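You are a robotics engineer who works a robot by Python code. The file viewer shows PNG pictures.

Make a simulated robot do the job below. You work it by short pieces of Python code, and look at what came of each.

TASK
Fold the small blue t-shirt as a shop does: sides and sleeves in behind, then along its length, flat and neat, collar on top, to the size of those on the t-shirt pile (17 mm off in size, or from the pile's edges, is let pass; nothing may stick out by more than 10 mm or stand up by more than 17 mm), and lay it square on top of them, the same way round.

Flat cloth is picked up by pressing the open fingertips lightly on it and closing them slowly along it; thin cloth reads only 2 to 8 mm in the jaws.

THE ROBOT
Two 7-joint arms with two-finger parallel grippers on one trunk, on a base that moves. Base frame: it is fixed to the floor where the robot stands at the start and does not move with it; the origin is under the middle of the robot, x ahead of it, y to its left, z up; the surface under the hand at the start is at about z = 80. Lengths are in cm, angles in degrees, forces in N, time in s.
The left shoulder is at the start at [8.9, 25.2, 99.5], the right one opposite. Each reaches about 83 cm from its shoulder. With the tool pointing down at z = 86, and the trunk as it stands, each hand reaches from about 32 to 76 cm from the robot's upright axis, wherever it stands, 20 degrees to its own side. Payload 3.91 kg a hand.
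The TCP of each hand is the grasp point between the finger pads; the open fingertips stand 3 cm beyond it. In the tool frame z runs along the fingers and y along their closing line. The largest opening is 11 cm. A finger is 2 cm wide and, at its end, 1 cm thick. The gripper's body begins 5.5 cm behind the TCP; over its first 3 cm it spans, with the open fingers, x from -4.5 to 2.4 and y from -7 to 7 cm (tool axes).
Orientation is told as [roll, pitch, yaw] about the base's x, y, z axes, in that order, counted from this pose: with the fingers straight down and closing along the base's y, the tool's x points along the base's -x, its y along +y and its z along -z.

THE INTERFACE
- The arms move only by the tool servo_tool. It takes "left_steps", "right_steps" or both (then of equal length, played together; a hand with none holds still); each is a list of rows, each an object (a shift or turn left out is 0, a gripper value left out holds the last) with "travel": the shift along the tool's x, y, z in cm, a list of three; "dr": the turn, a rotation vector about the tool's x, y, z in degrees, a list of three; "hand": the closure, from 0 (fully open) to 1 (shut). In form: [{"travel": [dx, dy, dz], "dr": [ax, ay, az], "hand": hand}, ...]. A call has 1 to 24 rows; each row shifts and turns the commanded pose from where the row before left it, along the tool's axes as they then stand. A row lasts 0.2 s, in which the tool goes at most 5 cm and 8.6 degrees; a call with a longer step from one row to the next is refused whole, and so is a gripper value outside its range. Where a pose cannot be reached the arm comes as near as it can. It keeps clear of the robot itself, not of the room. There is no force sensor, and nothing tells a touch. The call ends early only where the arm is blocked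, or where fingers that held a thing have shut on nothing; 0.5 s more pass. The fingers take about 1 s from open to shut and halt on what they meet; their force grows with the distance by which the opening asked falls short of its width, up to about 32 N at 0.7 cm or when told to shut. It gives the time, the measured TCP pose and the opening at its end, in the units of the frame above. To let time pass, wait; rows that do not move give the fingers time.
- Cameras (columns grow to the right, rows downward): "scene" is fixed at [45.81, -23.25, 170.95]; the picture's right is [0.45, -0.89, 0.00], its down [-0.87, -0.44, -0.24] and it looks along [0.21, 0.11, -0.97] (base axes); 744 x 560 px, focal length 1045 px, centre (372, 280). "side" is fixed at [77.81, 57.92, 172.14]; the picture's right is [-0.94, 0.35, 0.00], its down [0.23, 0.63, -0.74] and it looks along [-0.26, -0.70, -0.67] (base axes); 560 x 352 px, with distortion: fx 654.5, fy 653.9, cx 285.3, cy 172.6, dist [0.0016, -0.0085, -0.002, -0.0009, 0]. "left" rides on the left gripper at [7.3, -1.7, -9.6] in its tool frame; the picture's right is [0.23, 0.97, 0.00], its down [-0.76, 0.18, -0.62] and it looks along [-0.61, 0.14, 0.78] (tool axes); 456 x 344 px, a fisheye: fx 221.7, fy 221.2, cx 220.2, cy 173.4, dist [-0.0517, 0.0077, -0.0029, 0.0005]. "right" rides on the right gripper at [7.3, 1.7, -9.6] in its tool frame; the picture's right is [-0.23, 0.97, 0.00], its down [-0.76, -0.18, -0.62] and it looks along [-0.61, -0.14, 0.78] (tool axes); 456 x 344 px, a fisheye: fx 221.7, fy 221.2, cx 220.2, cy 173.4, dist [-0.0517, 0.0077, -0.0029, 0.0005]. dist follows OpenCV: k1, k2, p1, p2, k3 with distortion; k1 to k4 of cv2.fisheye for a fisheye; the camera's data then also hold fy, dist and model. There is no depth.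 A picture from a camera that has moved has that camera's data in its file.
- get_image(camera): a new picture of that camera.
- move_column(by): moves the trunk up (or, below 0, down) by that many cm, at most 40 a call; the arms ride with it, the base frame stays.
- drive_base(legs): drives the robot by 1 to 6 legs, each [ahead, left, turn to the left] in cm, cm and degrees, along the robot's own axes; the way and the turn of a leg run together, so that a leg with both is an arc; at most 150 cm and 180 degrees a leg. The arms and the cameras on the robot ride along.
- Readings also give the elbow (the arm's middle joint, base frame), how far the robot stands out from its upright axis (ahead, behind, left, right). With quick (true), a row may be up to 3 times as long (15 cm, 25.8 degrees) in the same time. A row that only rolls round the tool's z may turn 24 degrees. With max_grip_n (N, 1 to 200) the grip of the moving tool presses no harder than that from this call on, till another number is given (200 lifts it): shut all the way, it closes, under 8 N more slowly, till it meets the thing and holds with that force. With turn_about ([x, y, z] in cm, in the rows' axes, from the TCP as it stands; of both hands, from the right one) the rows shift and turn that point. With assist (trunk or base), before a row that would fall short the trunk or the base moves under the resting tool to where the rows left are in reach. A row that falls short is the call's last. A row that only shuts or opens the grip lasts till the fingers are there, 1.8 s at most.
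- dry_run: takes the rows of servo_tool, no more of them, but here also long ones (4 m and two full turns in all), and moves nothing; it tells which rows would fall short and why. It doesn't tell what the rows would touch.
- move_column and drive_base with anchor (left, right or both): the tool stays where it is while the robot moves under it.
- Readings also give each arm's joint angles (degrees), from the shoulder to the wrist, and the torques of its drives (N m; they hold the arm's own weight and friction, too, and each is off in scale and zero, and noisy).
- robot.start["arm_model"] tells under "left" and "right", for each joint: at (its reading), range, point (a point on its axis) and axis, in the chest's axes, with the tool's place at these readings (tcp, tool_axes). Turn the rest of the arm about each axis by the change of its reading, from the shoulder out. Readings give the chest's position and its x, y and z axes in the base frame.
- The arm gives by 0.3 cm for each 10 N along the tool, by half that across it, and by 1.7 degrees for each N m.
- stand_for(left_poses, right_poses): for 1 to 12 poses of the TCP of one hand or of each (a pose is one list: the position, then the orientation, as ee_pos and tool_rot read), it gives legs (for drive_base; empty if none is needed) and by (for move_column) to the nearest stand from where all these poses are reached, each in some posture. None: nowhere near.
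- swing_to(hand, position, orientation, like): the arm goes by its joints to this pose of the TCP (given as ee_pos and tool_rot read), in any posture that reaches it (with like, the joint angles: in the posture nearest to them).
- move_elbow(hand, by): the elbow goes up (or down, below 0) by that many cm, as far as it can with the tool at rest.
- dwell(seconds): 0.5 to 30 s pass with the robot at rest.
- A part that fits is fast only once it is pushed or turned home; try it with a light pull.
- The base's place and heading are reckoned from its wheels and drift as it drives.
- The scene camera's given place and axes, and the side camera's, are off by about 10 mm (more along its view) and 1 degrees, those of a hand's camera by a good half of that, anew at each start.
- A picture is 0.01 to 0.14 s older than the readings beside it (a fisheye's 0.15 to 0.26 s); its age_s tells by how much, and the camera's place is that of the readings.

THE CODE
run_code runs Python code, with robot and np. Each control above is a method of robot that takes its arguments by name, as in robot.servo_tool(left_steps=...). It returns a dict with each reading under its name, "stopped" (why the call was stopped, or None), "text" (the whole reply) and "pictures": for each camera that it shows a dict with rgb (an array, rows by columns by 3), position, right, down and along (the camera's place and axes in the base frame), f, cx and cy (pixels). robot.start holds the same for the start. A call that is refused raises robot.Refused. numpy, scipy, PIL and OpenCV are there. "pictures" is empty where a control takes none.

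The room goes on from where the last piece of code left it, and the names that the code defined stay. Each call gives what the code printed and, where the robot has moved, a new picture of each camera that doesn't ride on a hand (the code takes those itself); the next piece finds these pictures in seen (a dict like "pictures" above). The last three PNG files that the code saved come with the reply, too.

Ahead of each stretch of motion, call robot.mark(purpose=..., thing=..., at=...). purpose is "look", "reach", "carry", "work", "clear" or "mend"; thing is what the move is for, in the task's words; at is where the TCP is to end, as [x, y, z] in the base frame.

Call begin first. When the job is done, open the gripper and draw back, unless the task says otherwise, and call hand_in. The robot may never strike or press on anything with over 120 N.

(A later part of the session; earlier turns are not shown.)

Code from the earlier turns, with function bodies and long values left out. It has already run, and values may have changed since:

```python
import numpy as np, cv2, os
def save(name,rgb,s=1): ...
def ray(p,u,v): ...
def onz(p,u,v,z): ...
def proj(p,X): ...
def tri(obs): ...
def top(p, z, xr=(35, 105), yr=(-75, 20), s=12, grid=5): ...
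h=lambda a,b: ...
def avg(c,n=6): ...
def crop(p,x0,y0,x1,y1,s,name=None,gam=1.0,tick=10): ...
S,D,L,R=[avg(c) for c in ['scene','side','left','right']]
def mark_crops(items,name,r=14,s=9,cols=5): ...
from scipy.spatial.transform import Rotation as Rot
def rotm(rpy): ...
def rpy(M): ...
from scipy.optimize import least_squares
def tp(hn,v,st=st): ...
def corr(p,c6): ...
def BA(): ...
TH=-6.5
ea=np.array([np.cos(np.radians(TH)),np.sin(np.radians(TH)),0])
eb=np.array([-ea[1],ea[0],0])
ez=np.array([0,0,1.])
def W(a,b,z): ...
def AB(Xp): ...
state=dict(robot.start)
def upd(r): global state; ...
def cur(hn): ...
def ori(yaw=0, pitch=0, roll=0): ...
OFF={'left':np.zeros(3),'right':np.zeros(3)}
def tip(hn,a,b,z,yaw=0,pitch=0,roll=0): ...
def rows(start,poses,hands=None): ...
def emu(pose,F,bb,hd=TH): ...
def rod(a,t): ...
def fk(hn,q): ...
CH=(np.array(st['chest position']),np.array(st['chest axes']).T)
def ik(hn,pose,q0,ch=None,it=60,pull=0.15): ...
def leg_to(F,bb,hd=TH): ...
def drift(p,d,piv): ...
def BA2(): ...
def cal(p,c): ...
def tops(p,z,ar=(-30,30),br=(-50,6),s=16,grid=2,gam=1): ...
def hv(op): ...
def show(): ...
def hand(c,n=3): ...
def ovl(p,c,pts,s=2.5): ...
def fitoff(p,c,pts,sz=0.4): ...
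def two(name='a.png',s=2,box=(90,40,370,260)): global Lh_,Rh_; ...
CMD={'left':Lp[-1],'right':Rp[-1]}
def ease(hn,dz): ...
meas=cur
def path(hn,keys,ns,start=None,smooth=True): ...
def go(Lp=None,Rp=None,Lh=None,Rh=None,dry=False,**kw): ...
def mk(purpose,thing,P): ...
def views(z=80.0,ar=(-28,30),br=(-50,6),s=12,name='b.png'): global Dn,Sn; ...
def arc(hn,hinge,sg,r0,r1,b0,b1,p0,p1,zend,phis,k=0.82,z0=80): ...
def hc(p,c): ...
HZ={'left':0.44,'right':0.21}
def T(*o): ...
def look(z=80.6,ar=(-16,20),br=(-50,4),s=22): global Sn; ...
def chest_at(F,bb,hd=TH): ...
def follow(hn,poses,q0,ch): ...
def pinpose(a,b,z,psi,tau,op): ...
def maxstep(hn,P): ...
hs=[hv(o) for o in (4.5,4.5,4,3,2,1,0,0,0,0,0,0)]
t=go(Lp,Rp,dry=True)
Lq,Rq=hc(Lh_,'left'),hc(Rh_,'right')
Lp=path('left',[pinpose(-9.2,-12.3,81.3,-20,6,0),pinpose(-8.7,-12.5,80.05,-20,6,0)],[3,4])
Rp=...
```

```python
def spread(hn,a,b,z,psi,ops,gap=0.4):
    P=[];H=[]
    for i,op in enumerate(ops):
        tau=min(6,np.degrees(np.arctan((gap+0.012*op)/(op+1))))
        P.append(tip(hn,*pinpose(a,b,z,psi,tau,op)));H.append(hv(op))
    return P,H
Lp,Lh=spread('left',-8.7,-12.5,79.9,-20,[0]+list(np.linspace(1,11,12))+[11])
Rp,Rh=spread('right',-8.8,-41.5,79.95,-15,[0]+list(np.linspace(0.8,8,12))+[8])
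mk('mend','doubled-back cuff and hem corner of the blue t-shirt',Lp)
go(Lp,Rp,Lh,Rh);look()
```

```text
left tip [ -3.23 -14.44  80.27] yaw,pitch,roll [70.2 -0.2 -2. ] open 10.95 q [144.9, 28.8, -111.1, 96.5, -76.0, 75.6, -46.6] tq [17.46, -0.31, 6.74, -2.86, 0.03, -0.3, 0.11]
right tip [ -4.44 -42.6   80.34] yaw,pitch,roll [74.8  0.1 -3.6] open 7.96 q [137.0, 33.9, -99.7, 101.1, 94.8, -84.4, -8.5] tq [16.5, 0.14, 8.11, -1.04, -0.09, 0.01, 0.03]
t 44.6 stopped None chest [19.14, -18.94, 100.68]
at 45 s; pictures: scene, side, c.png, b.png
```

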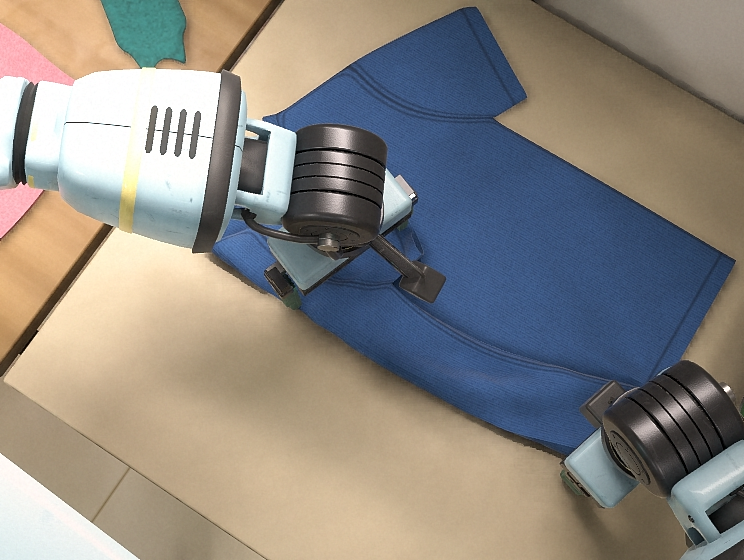

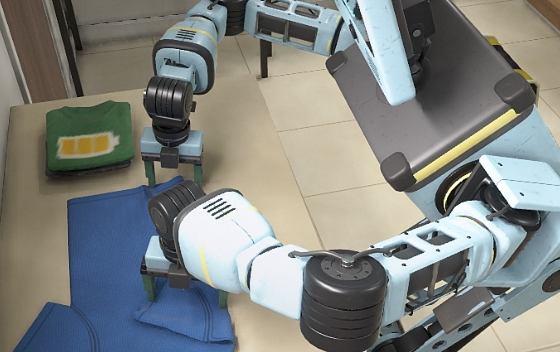

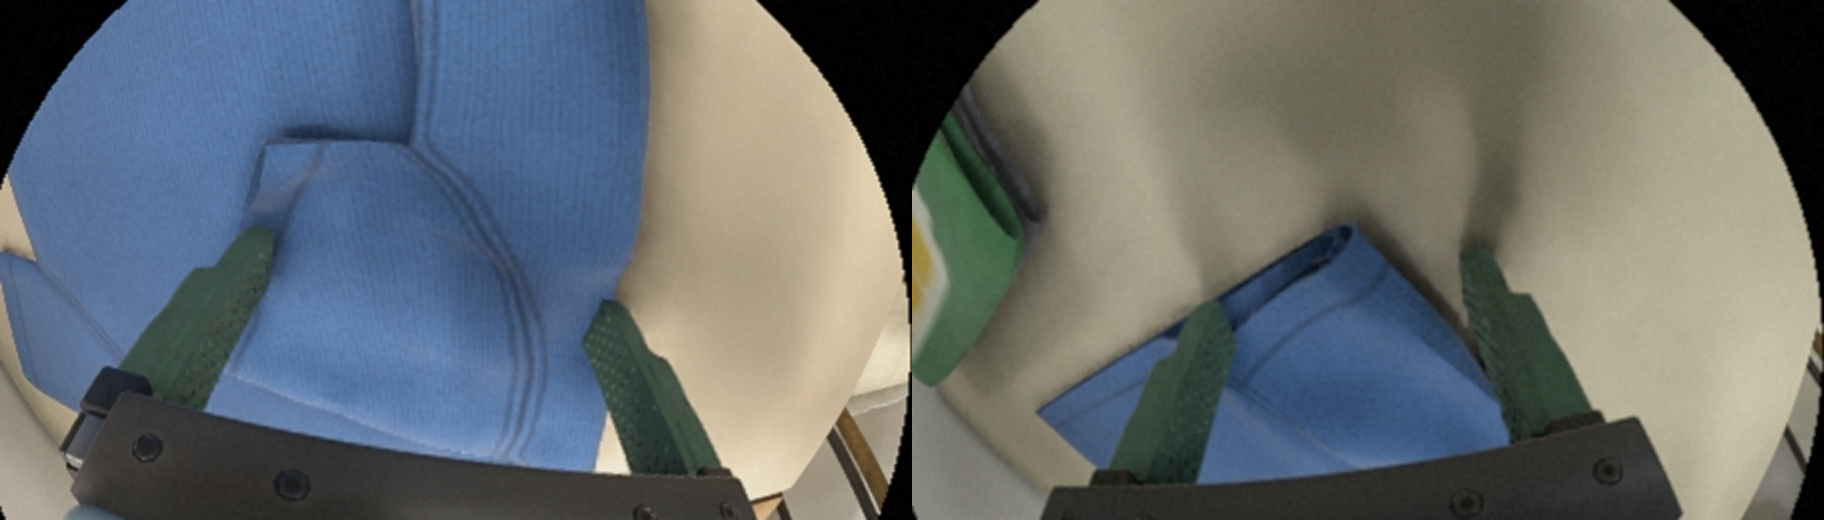

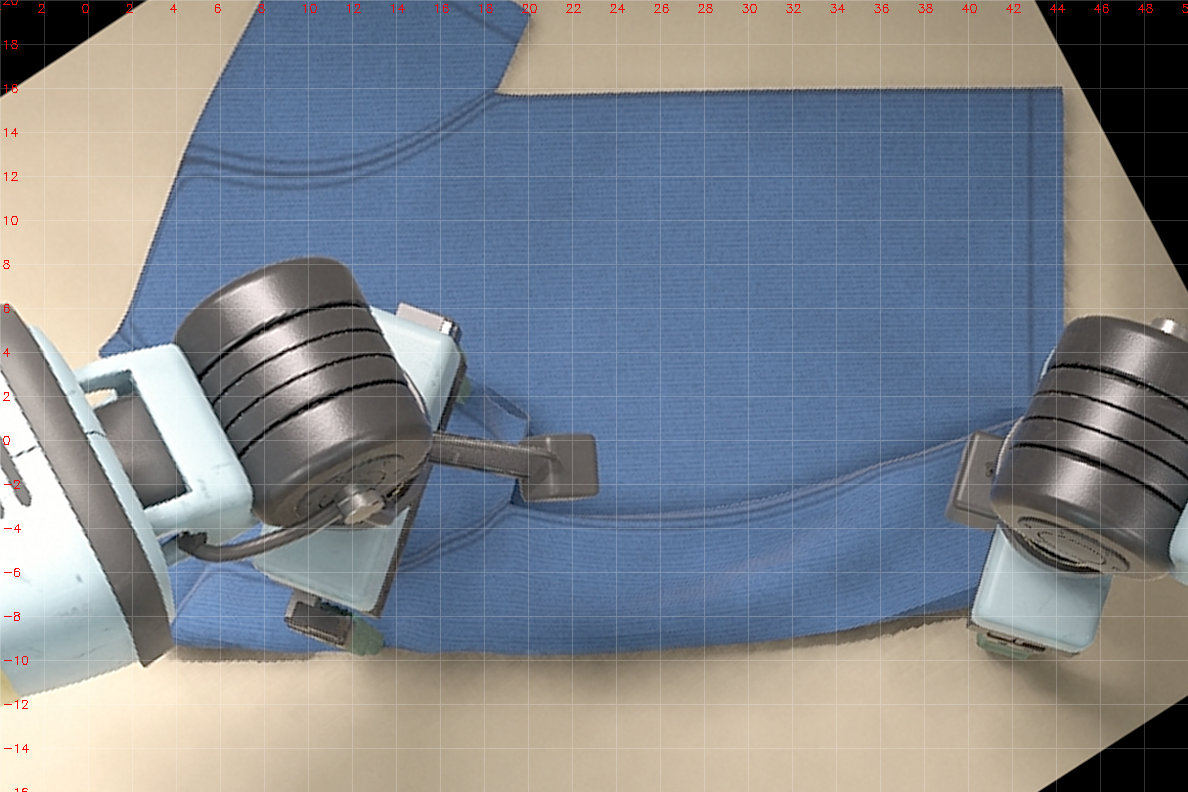

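```python
def farpose(a,b,z,psi,tau,op):
    r=op/2+0.5;c=np.cos(np.radians(tau))
    return (a-r*c*np.cos(np.radians(psi)),b-r*c*np.sin(np.radians(psi)),z-r*np.sin(np.radians(tau)),90+psi,0,-tau)
Rp=path('right',[farpose(-0.1,-43.8,80.3,-15,-4,8),farpose(-2.3,-43.9,80.3,-15,-4,8)],[3,5])
mk('mend','near hem corner of the blue t-shirt',Rp)
go(None,Rp);look()
```

```text
left tip [ -3.23 -14.46  80.28] yaw,pitch,roll [70.1 -0.2 -2.1] open 10.95 q [145.0, 28.9, -111.0, 96.6, -76.1, 75.6, -46.6] tq [17.31, -0.28, 6.93, -3.14, 0.09, -0.26, 0.0]
right tip [ -6.62 -42.59  80.73] yaw,pitch,roll [74.8  0.2  3.6] open 7.96 q [136.9, 34.6, -98.9, 100.2, 101.9, -86.7, -10.5] tq [17.12, 0.09, 8.29, -1.26, 0.19, -0.13, 0.01]
t 46.9 stopped None chest [19.16, -18.96, 100.63]
at 47 s; pictures: scene, side, c.png, b.png
```

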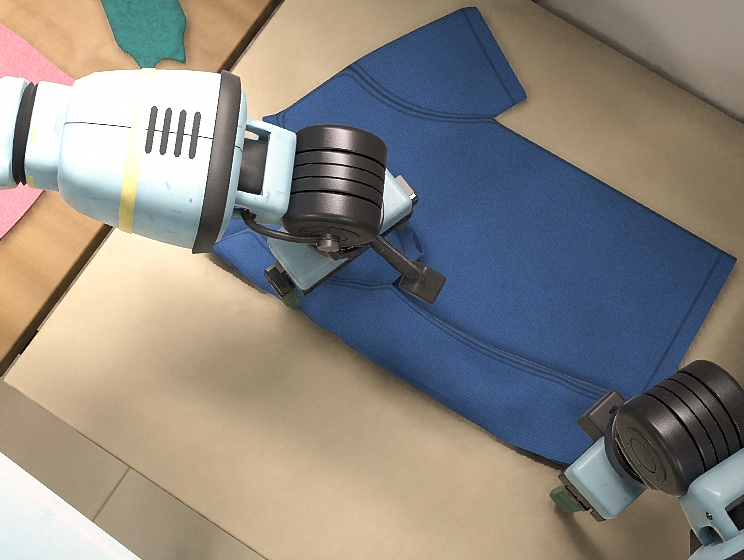

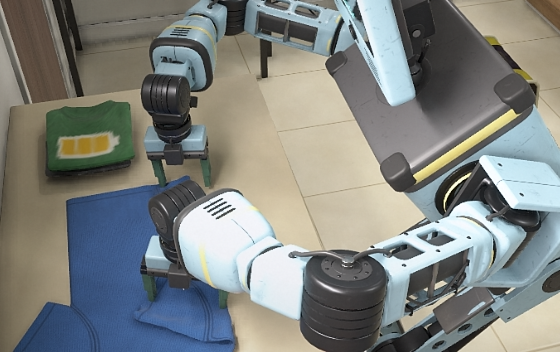

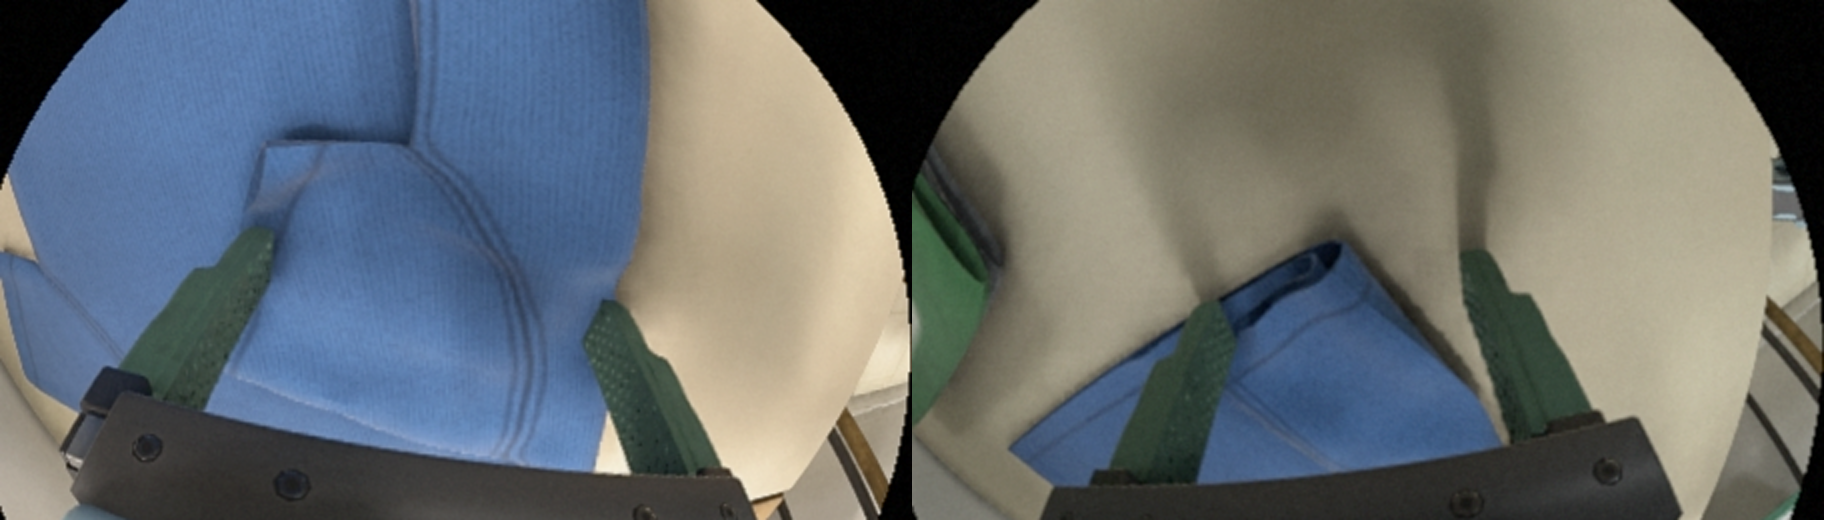

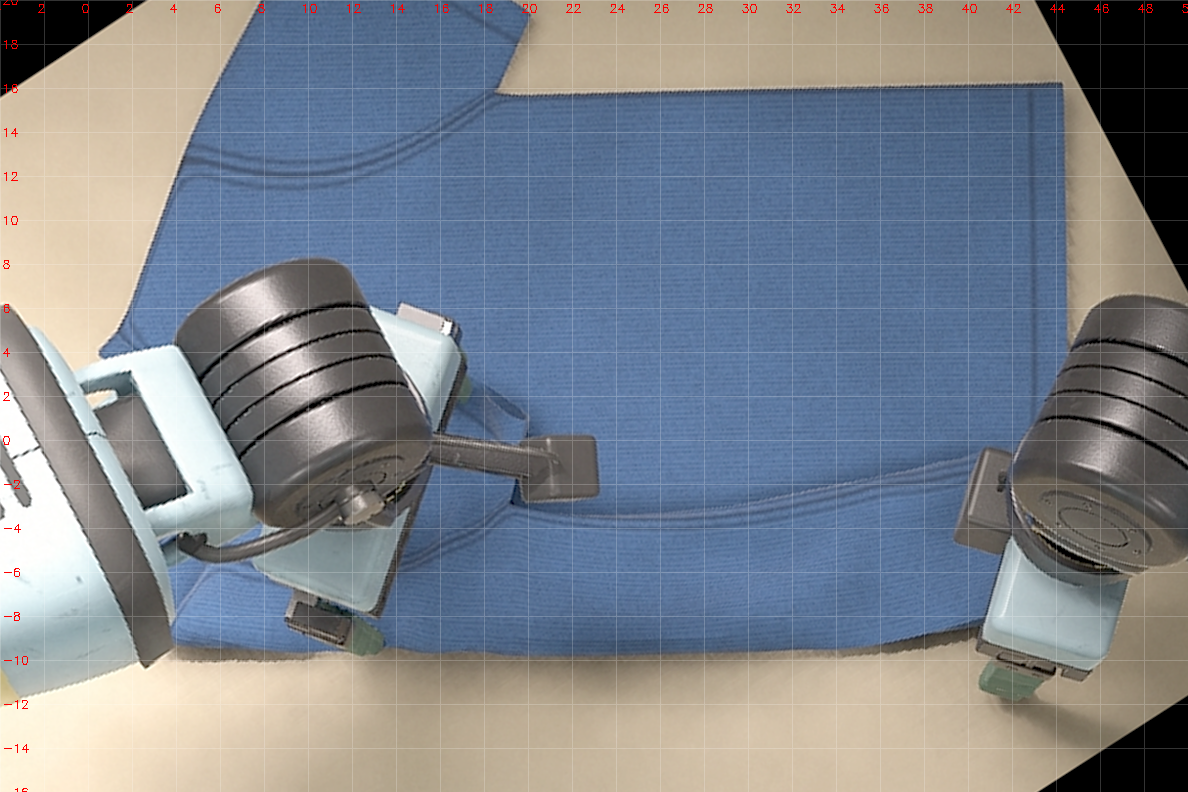

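```python
Rp=path('right',[farpose(-4.4,-44.0,80.3,-15,-4,8)],[5])
mk('mend','near hem corner of the blue t-shirt',Rp)
go(None,Rp)
Lp=path('left',[(-2.9,-14.4,83,72,0,-2),(2,-13,90,85,-0,0)],[2,4]);Rp=path('right',[(-8.4,-43,83.2,77,0,3),(-2,-44,90,88,0,0)],[2,4])
t=go(Lp,Rp,dry=True)
if 'every row' in t:
    mk('clear','near side of the blue t-shirt',Lp)
    hs=[None,None,hv(8),hv(6),hv(4),hv(3.5)]
    go(Lp,Rp,hs,hs);look();views(80.3,name='a.png')
```

```text
left tip [ -3.23 -14.46  80.29] yaw,pitch,roll [70.1 -0.2 -2.1] open 10.95 q [145.0, 28.9, -111.0, 96.6, -76.1, 75.6, -46.6] tq [17.56, -0.44, 6.72, -3.0, -0.06, -0.34, 0.02]
right tip [ -8.72 -42.69  80.71] yaw,pitch,roll [74.7  0.2  3.6] open 7.96 q [137.0, 36.5, -98.5, 105.4, 101.6, -86.5, -7.2] tq [16.38, -0.13, 8.09, -0.98, 0.09, 0.01, 0.07]
t 48.1 stopped None chest [19.15, -18.96, 100.63]
every row is in reach
left tip [  1.85 -12.91  89.99] yaw,pitch,roll [84.9 -0.1 -0.2] open 3.48 q [150.4, 23.9, -107.9, 77.0, -66.9, 88.1, -45.8] tq [20.43, -0.51, 6.98, -4.1, 0.18, 0.02, 0.06]
right tip [ -1.98 -43.93  90.19] yaw,pitch,roll [88.1  0.1 -0.3] open 3.48 q [143.3, 31.7, -93.7, 88.4, 104.2, -95.8, -31.3] tq [17.55, -1.23, 7.83, -1.85, 0.12, -0.1, 0.09]
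t 49.9 stopped None chest [19.1, -18.94, 100.78]
at 50 s; pictures: scene, side, c.png, b.png, a.png
```

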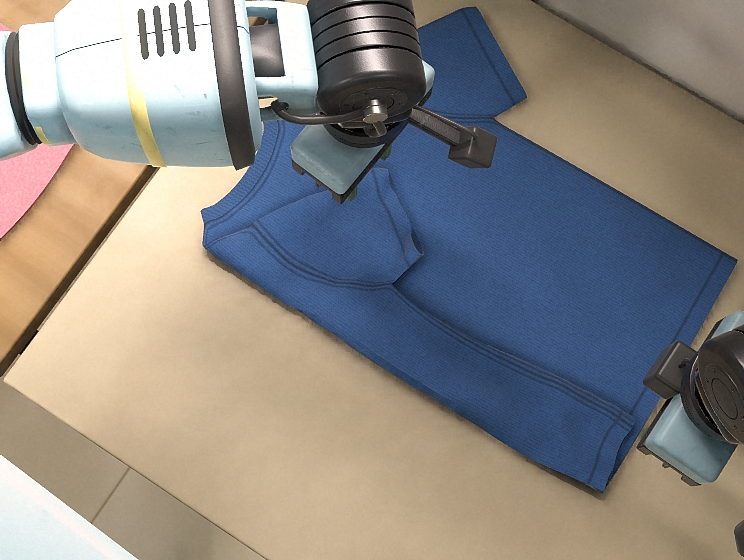

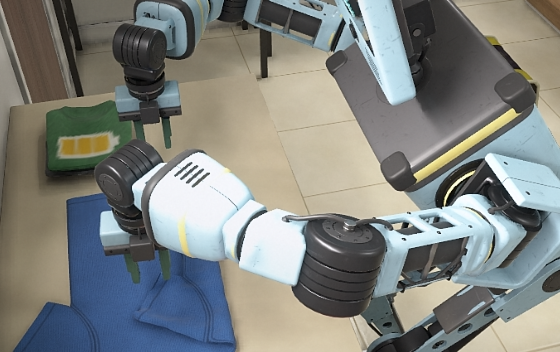

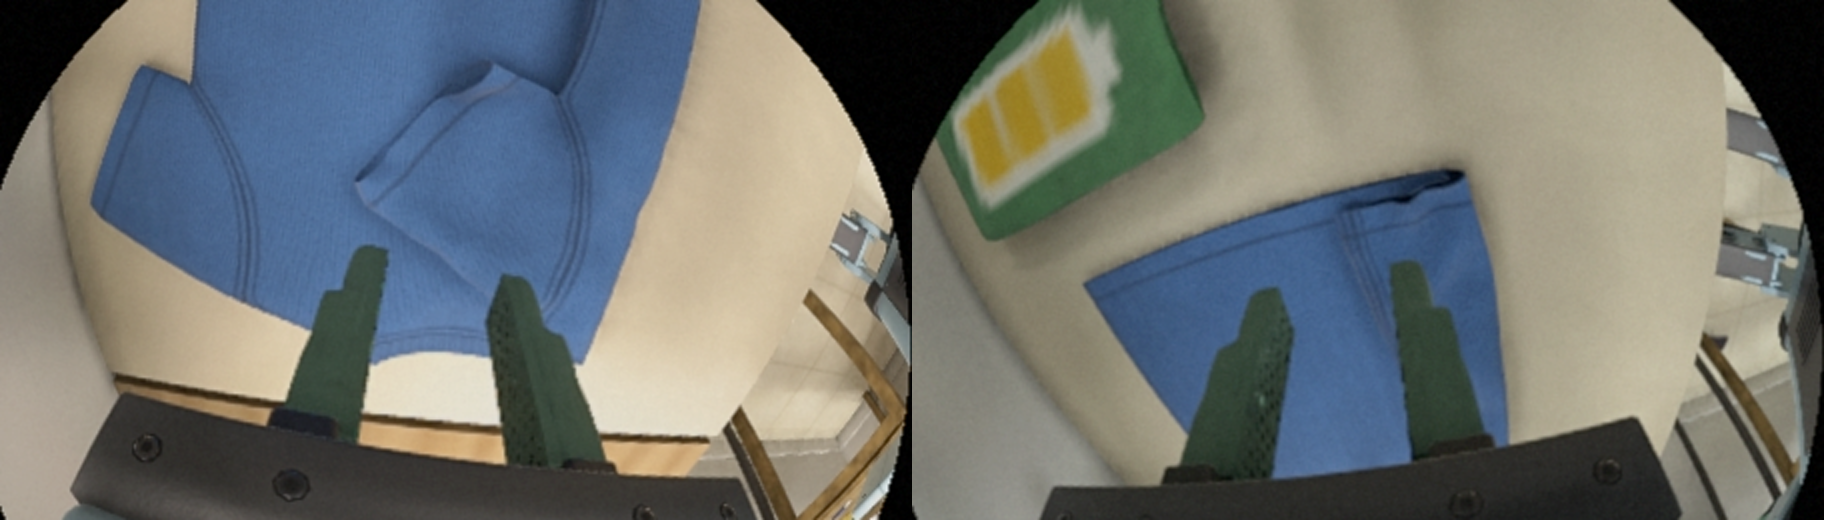

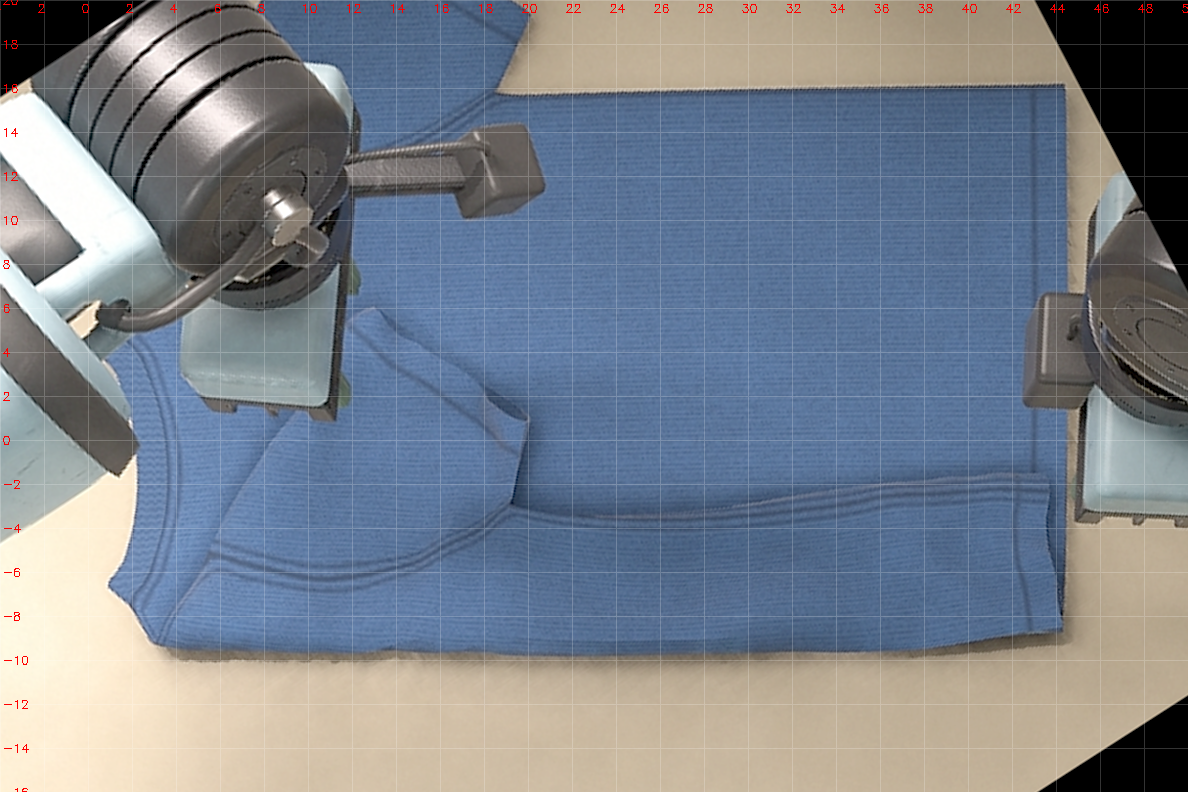

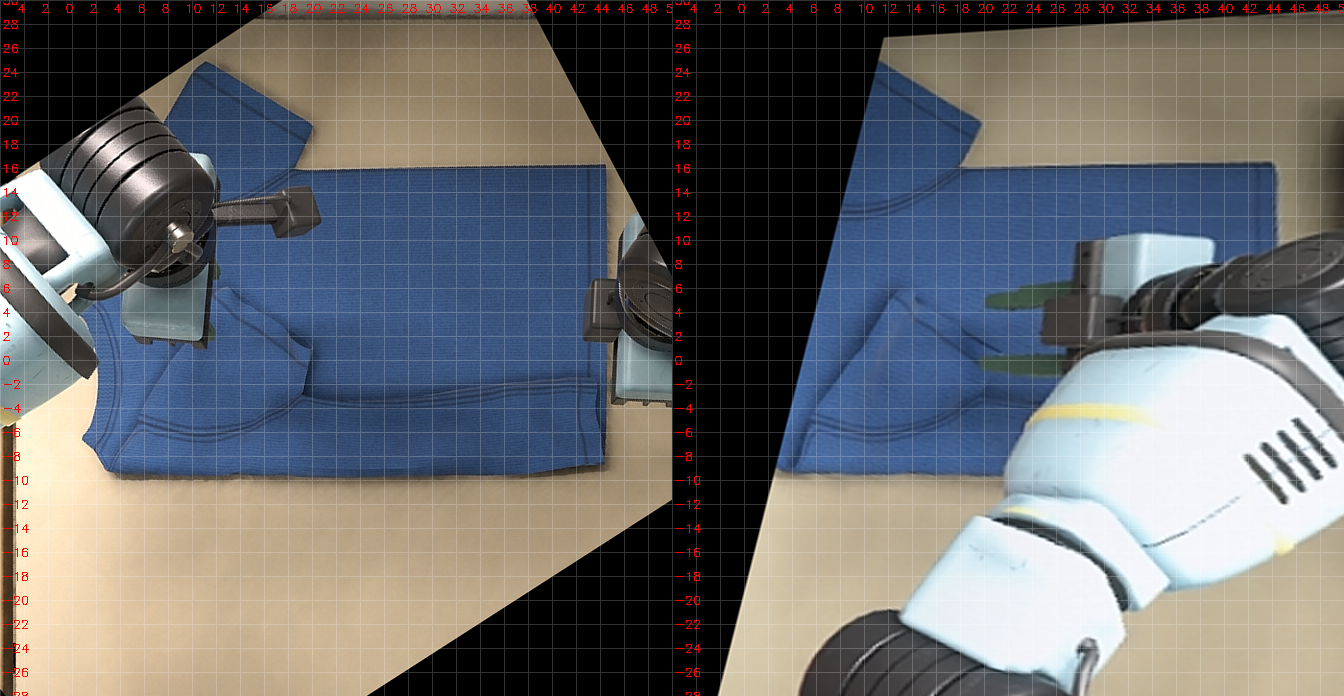

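```python
def drive(leg,**kw):
    b0=np.array(state['robot x, y, heading']);r=upd(robot.drive_base(legs=[leg],**kw));b1=np.array(state['robot x, y, heading'])
    for hn in CMD:
        if kw.get('anchor') not in(hn,'both'): CMD[hn]=meas(hn)
    print(r['stopped'],b0,b1);show();return r
robot.mark(purpose='reach',thing='far cuff and hem corner of the blue t-shirt',at=[float(v) for v in tip('left',12,-13,90)[0]])
drive([10,0,0]);look(79.86,(-14,28))
```

```text
None [ 12.   -18.27  -6.6 ] [ 21.73 -18.93  -6.8 ]
left tip [ 11.77 -12.99  89.96] yaw,pitch,roll [84.9 -0.1 -0.1] open 3.48 q [150.3, 23.9, -107.9, 76.8, -66.9, 88.2, -45.9] tq [19.84, 0.5, 6.81, -3.7, 0.17, 0.03, -0.07]
right tip [  7.88 -43.97  90.07] yaw,pitch,roll [87.9  0.2 -0.1] open 3.48 q [143.2, 31.7, -93.7, 88.4, 104.3, -95.8, -31.1] tq [17.52, -0.28, 7.88, -1.69, 0.04, -0.06, 0.02]
t 51.4 stopped None chest [28.97, -20.11, 100.76]
at 51 s; pictures: scene, side, c.png, b.png
```

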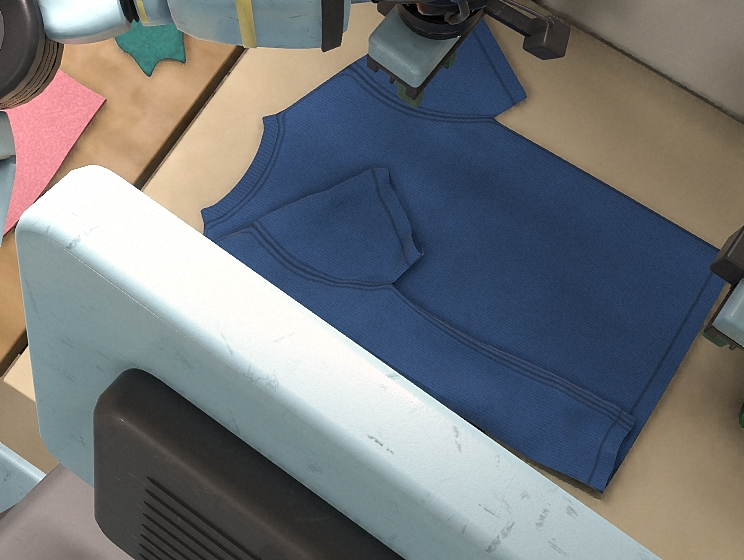

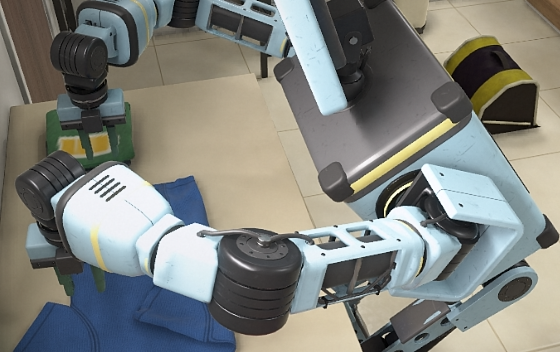

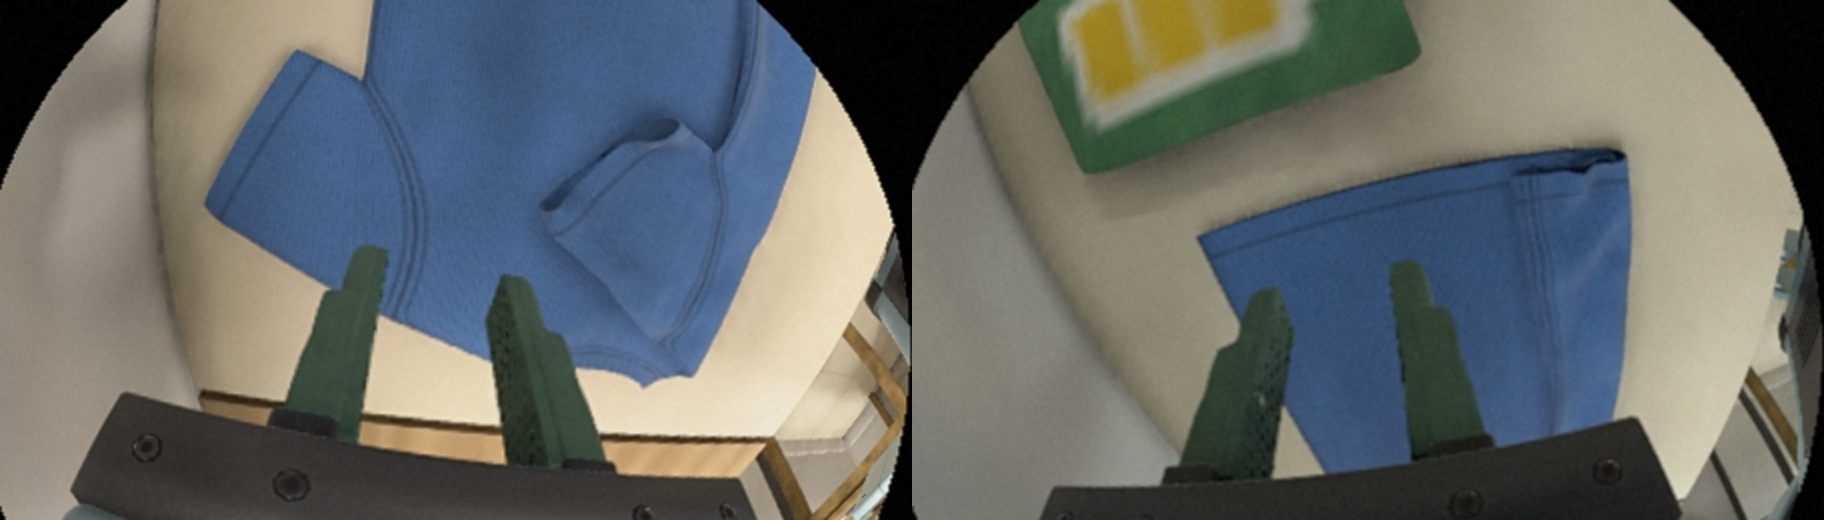

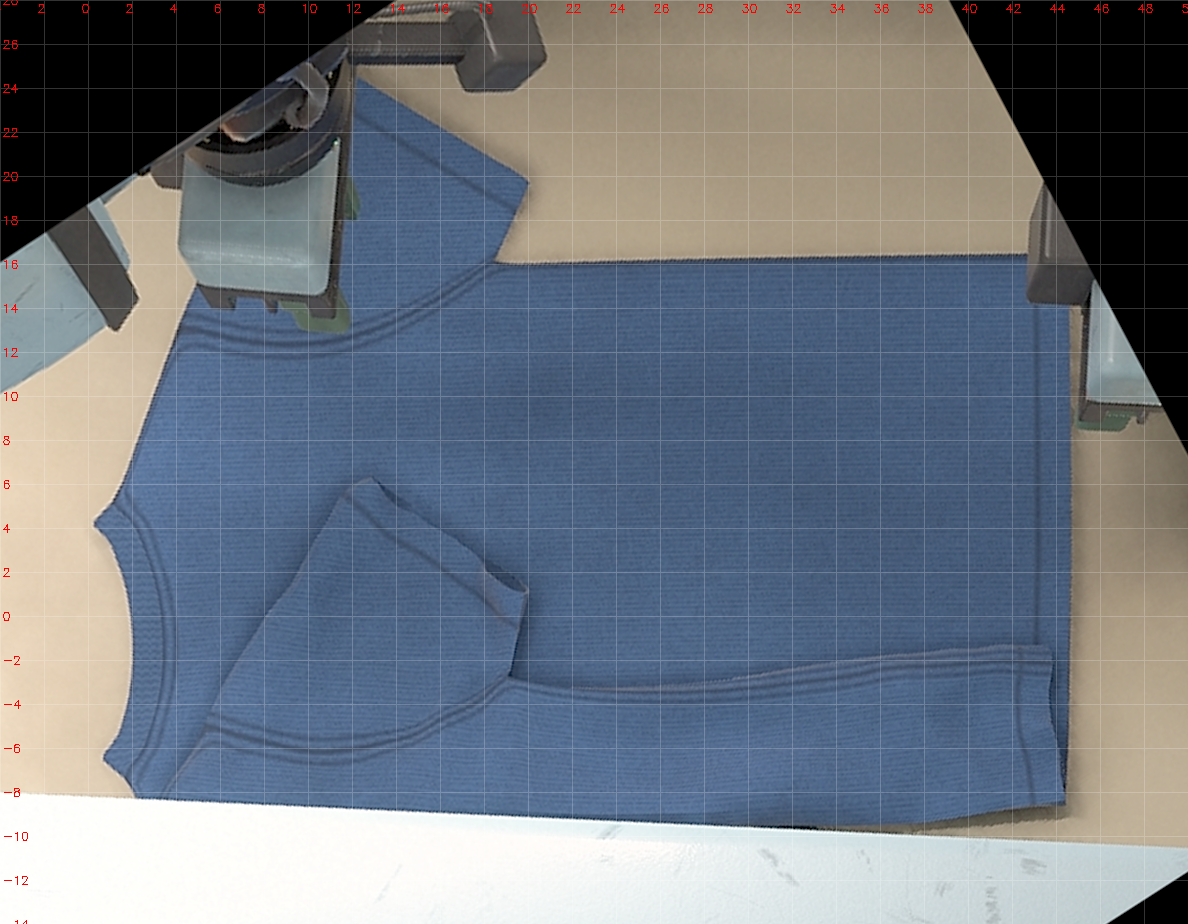

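```python
S0c=cal(S,'scene')
G={k:onz(S0c,*uv,79.86) for k,uv in dict(cl=(526,97.5),cu=(474,6.5),pit=(494.5,119),col=(264,117),hem=(737,259.5)).items()}
for k in G: print(k,AB(G[k]))
def fito(p,c,pts,sz=0.3):
    q=hc(p,c)
    def f(x):
        w=corr(q,np.r_[0,0,0,x[3:]]);w['position']=q['position']+x[0]*ea+x[1]*eb+x[2]*ez
        return np.r_[np.ravel([(proj(w,Xp)-uv)/1.0 for Xp,uv in pts]),x[:2]/0.6,x[2]/sz,x[3:]/0.3]
    s=least_squares(f,np.zeros(6));print(c,'true-assumed (a,b,z), rot',s.x,'res',s.fun.round(1));return s.x
h2=lambda u,v:((u%912)/2-0.25,v/2-0.25)
dl=fito(Lh_,'left',[(G['cl'],h2(298,49)),(G['cu'],h2(205,205)),(G['pit'],h2(364,80)),(G['col'],h2(644,387))])
dr=fito(Rh_,'right',[(G['hem'],h2(1198,238)),(W(-8.6,-44.3,80.4),h2(1625,151))])
print('wall',AB(onz(hc(Lh_,'left'),*h2(152,120),79.5)),AB(onz(hc(Lh_,'left'),*h2(165,280),79.5)))
Lp=path('left',[(19,-14,85,63),(20.25,-14.25,81.5,59)],[5,3]);Rp=path('right',[(13.7,-42.4,85,90),(14.5,-42.2,81.5,90)],[5,3])
go(Lp,Rp,dry=True)
```

```text
cl [ 19.64 -20.02  79.86]
cu [ 25.07 -10.9   79.86]
pit [ 16.1  -18.64  79.86]
col [ 4.32 -0.36 79.86]
hem [ 16.52 -44.47  79.86]
left true-assumed (a,b,z), rot [ 0.83  1.42 -3.52  0.66 -4.67  4.59] res [  3.4  -6.7   5.3  11.4  11.5 -10.4 -30.9   3.4   1.4   2.4 -11.7   2.2
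 -15.6  15.3]
right true-assumed (a,b,z), rot [-0.24 -0.17 -0.16  0.07 -0.07  0.21] res [-0.  -0.8 -0.1  0.6 -0.4 -0.3 -0.5  0.2 -0.2  0.7]
wall [ 29.34 -16.28  79.5 ] [29.75 -4.9  79.5 ]
every row is in reach
at 51 s; pictures: scene, side
```

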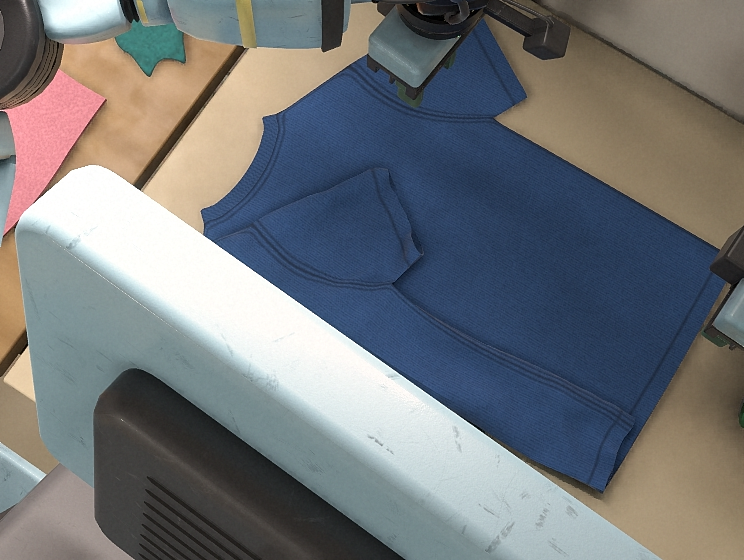

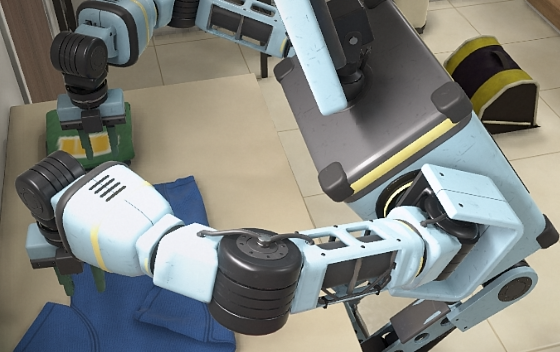

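```python
dl=fito(Lh_,'left',[(G['cl'],h2(298,49)),(G['cu'],h2(205,205)),(G['pit'],h2(364,80)),(onz(S0c,201,210,79.86),h2(644,387))])
if np.abs(dl[:3]).max()<0.9:
    for hn,d in(('left',dl),('right',dr)): OFF[hn]=OFF[hn]-(d[0]*ea+d[1]*eb);HZ[hn]+=d[2]
    Lp=path('left',[(19,-14,85,63),(20.2,-14.2,81.2,59)],[5,3]);Rp=path('right',[(13.7,-42.4,85,90),(14.3,-42.3,81.2,90)],[5,3])
    mk('reach','far cuff and hem corner of the blue t-shirt',Lp)
    go(Lp,Rp);look(79.86,(-10,28))
```

```text
left true-assumed (a,b,z), rot [-0.23 -0.18 -0.08  0.01  0.04  0.03] res [ 0.1  0.7  0.5  0.5 -0.1 -1.4 -0.4  0.3 -0.4 -0.3 -0.3  0.   0.1  0.1]
left tip [ 20.18 -14.19  81.23] yaw,pitch,roll [59.   0.   0.2] open 3.48 q [135.6, 10.1, -106.7, 45.5, -72.6, 86.4, -87.4] tq [23.43, 0.98, 4.46, -2.95, 0.14, -0.13, 0.12]
right tip [ 14.34 -42.28  81.18] yaw,pitch,roll [89.9  0.  -0.1] open 3.48 q [133.5, 22.5, -96.7, 71.0, 97.8, -88.6, -42.0] tq [19.91, -0.07, 7.49, -0.74, -0.02, 0.02, 0.11]
t 53.4 stopped None chest [28.95, -20.1, 100.8]
at 53 s; pictures: scene, side, c.png, b.png
```

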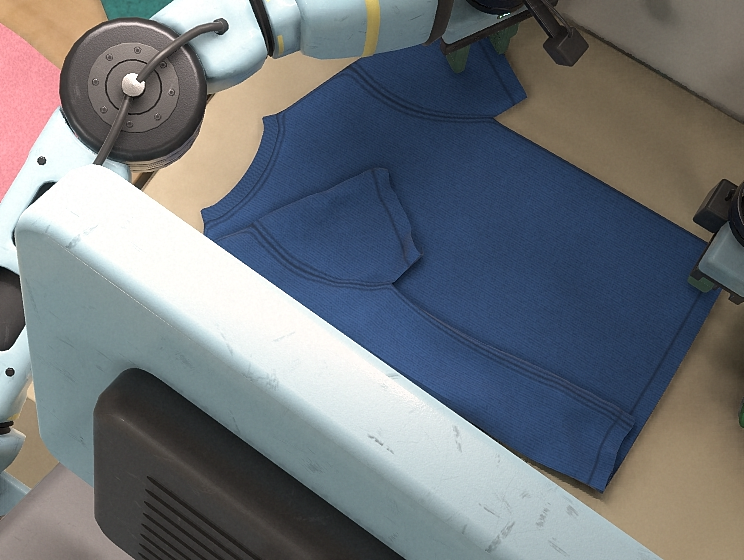

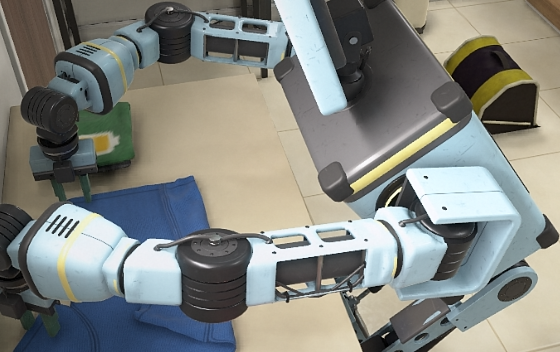

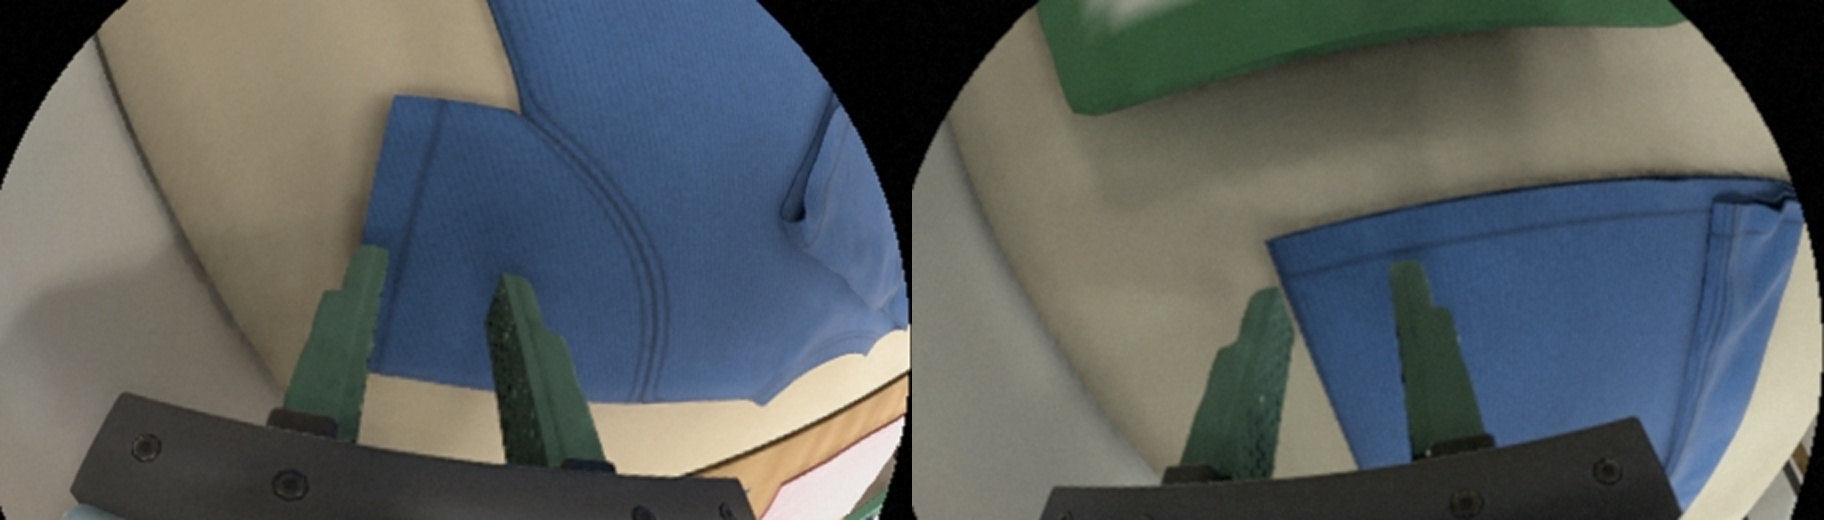

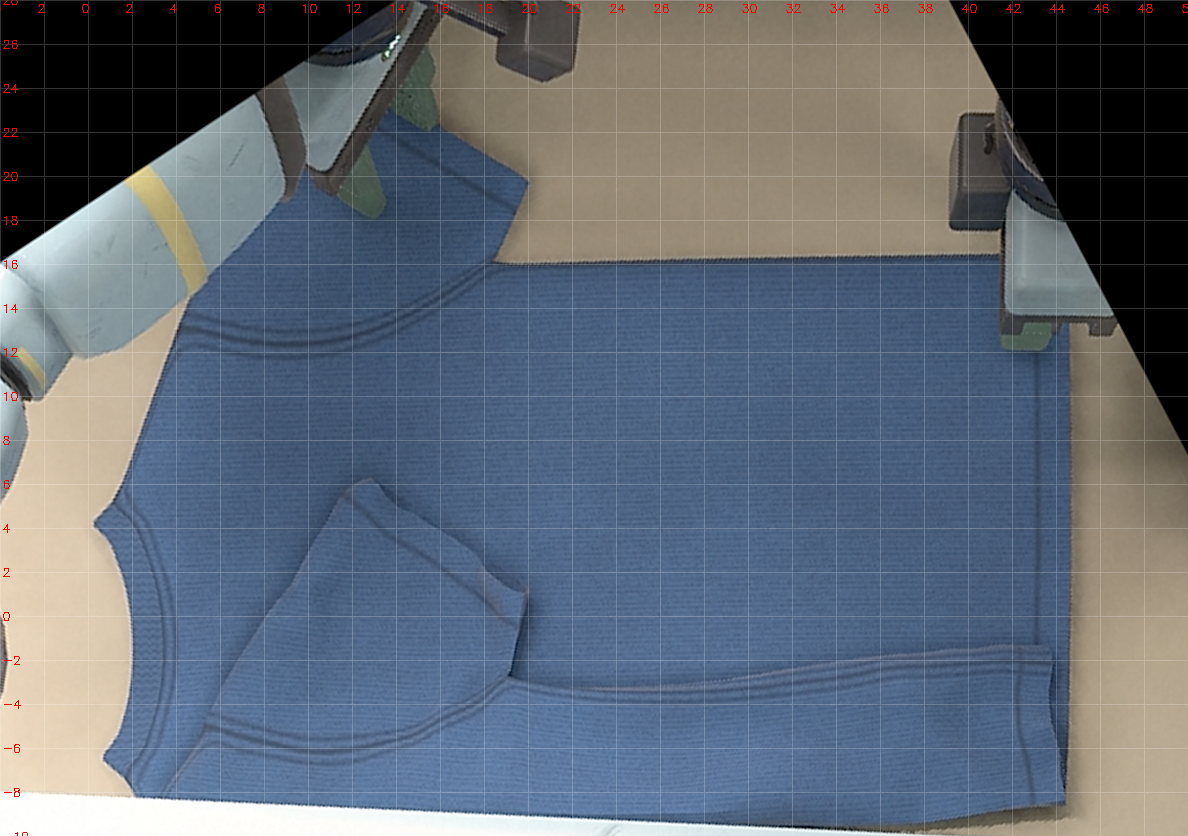

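```python
Lp=path('left',[(20.2,-14.2,79.7,59)],[4]);Rp=path('right',[(14.25,-42.3,79.7,90)],[4])
mk('reach','far cuff and hem corner of the blue t-shirt',Lp)
go(Lp,Rp);two(s=2.6)
```

```text
left tip [ 20.2  -14.19  79.92] yaw,pitch,roll [59.  0.  0.] open 3.48 q [134.5, 10.2, -106.9, 46.0, -73.2, 85.0, -87.1] tq [21.7, 1.27, 4.57, -1.77, 0.11, 0.05, -0.02]
right tip [ 14.25 -42.29  79.89] yaw,pitch,roll [89.9 -0.1 -0.1] open 3.48 q [132.2, 22.8, -96.8, 71.6, 96.9, -87.5, -41.7] tq [17.29, -0.41, 6.27, -0.88, 0.05, -0.13, 0.01]
t 54.5 stopped None chest [28.92, -20.12, 100.81]
at 55 s; pictures: scene, side, a.png
```

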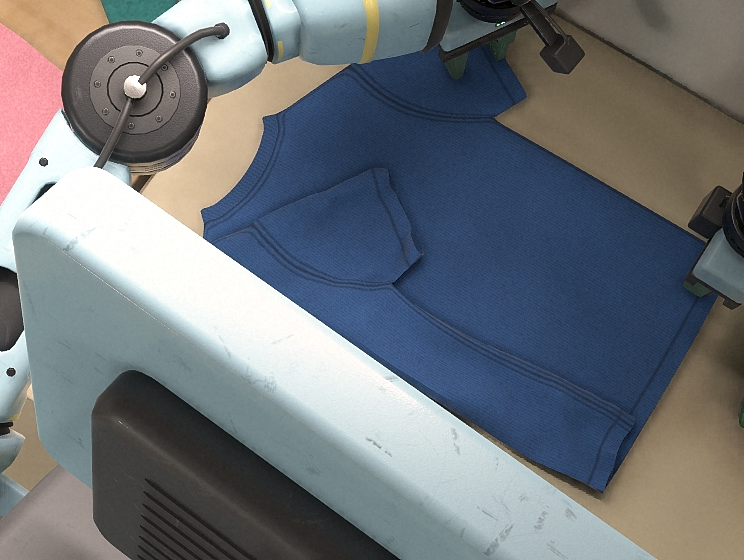

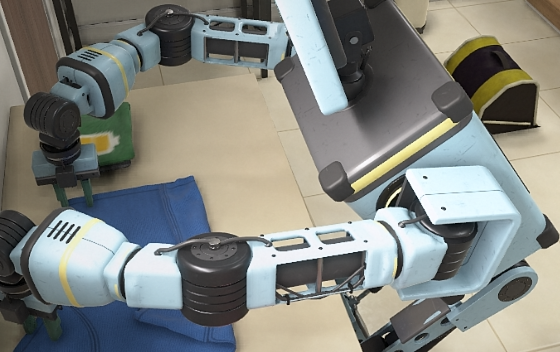

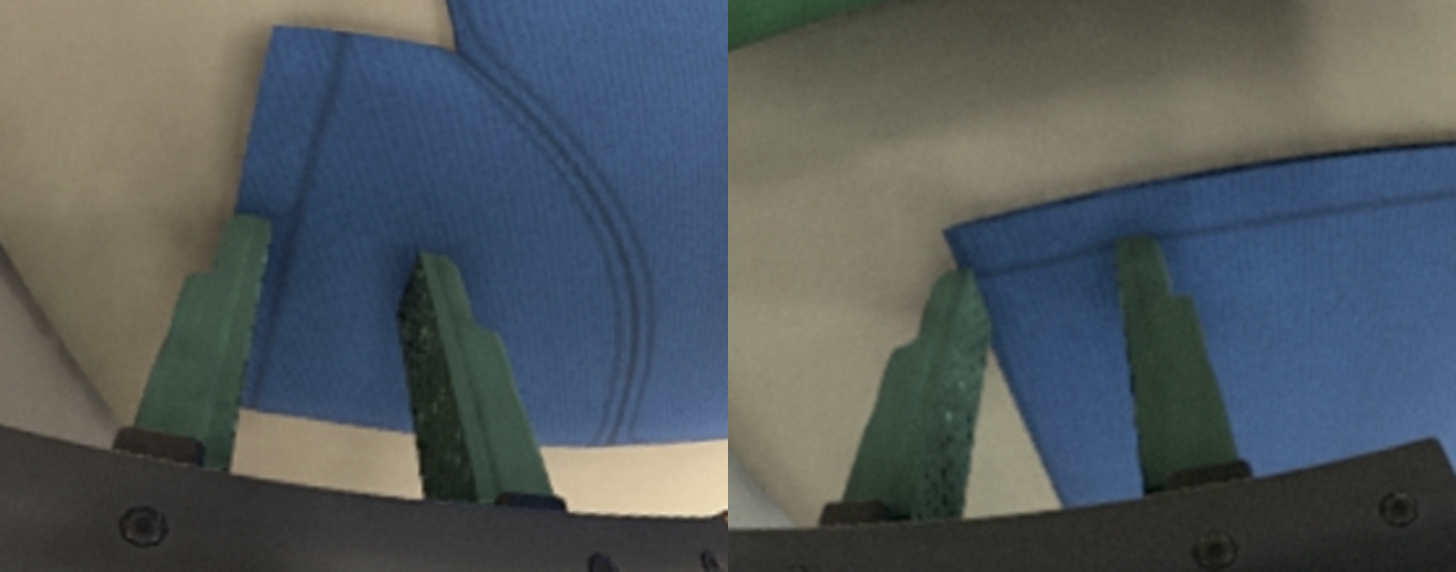

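```python
ops=[3.0,2.5,2.0,1.5,1.0,0.5,0,0,0]
sh=[0.22,0.47,0.72,0.97,1.22,1.45,1.55,1.55,1.55]
c31,s31=np.cos(np.radians(31)),np.sin(np.radians(31))
Lp=[tip('left',20.2-s*c31,-14.2+s*s31,79.7,59) for s in sh];Rp=[tip('right',14.25-s,-42.3,79.7,90) for s in sh]
hs=[hv(o) for o in ops]
mk('work','pinch the far cuff and hem corner of the blue t-shirt',Lp)
go(Lp,Rp,hs,hs);look(79.86,(-10,28))
```

```text
left tip [ 18.93 -13.4   79.93] yaw,pitch,roll [59.   0.  -0.2] open 0.44 q [135.6, 14.5, -107.0, 53.9, -73.7, 83.8, -83.7] tq [20.9, 0.97, 4.4, -2.32, 0.16, 0.16, 0.02]
right tip [ 12.8  -42.29  79.93] yaw,pitch,roll [90.2 -0.3 -0.3] open 0.48 q [132.3, 25.0, -96.5, 76.7, 96.5, -87.2, -39.0] tq [17.12, 0.09, 6.38, -0.47, 0.14, -0.17, 0.06]
t 56.4 stopped None chest [28.92, -20.13, 100.81]
at 57 s; pictures: scene, side, c.png, b.png
```

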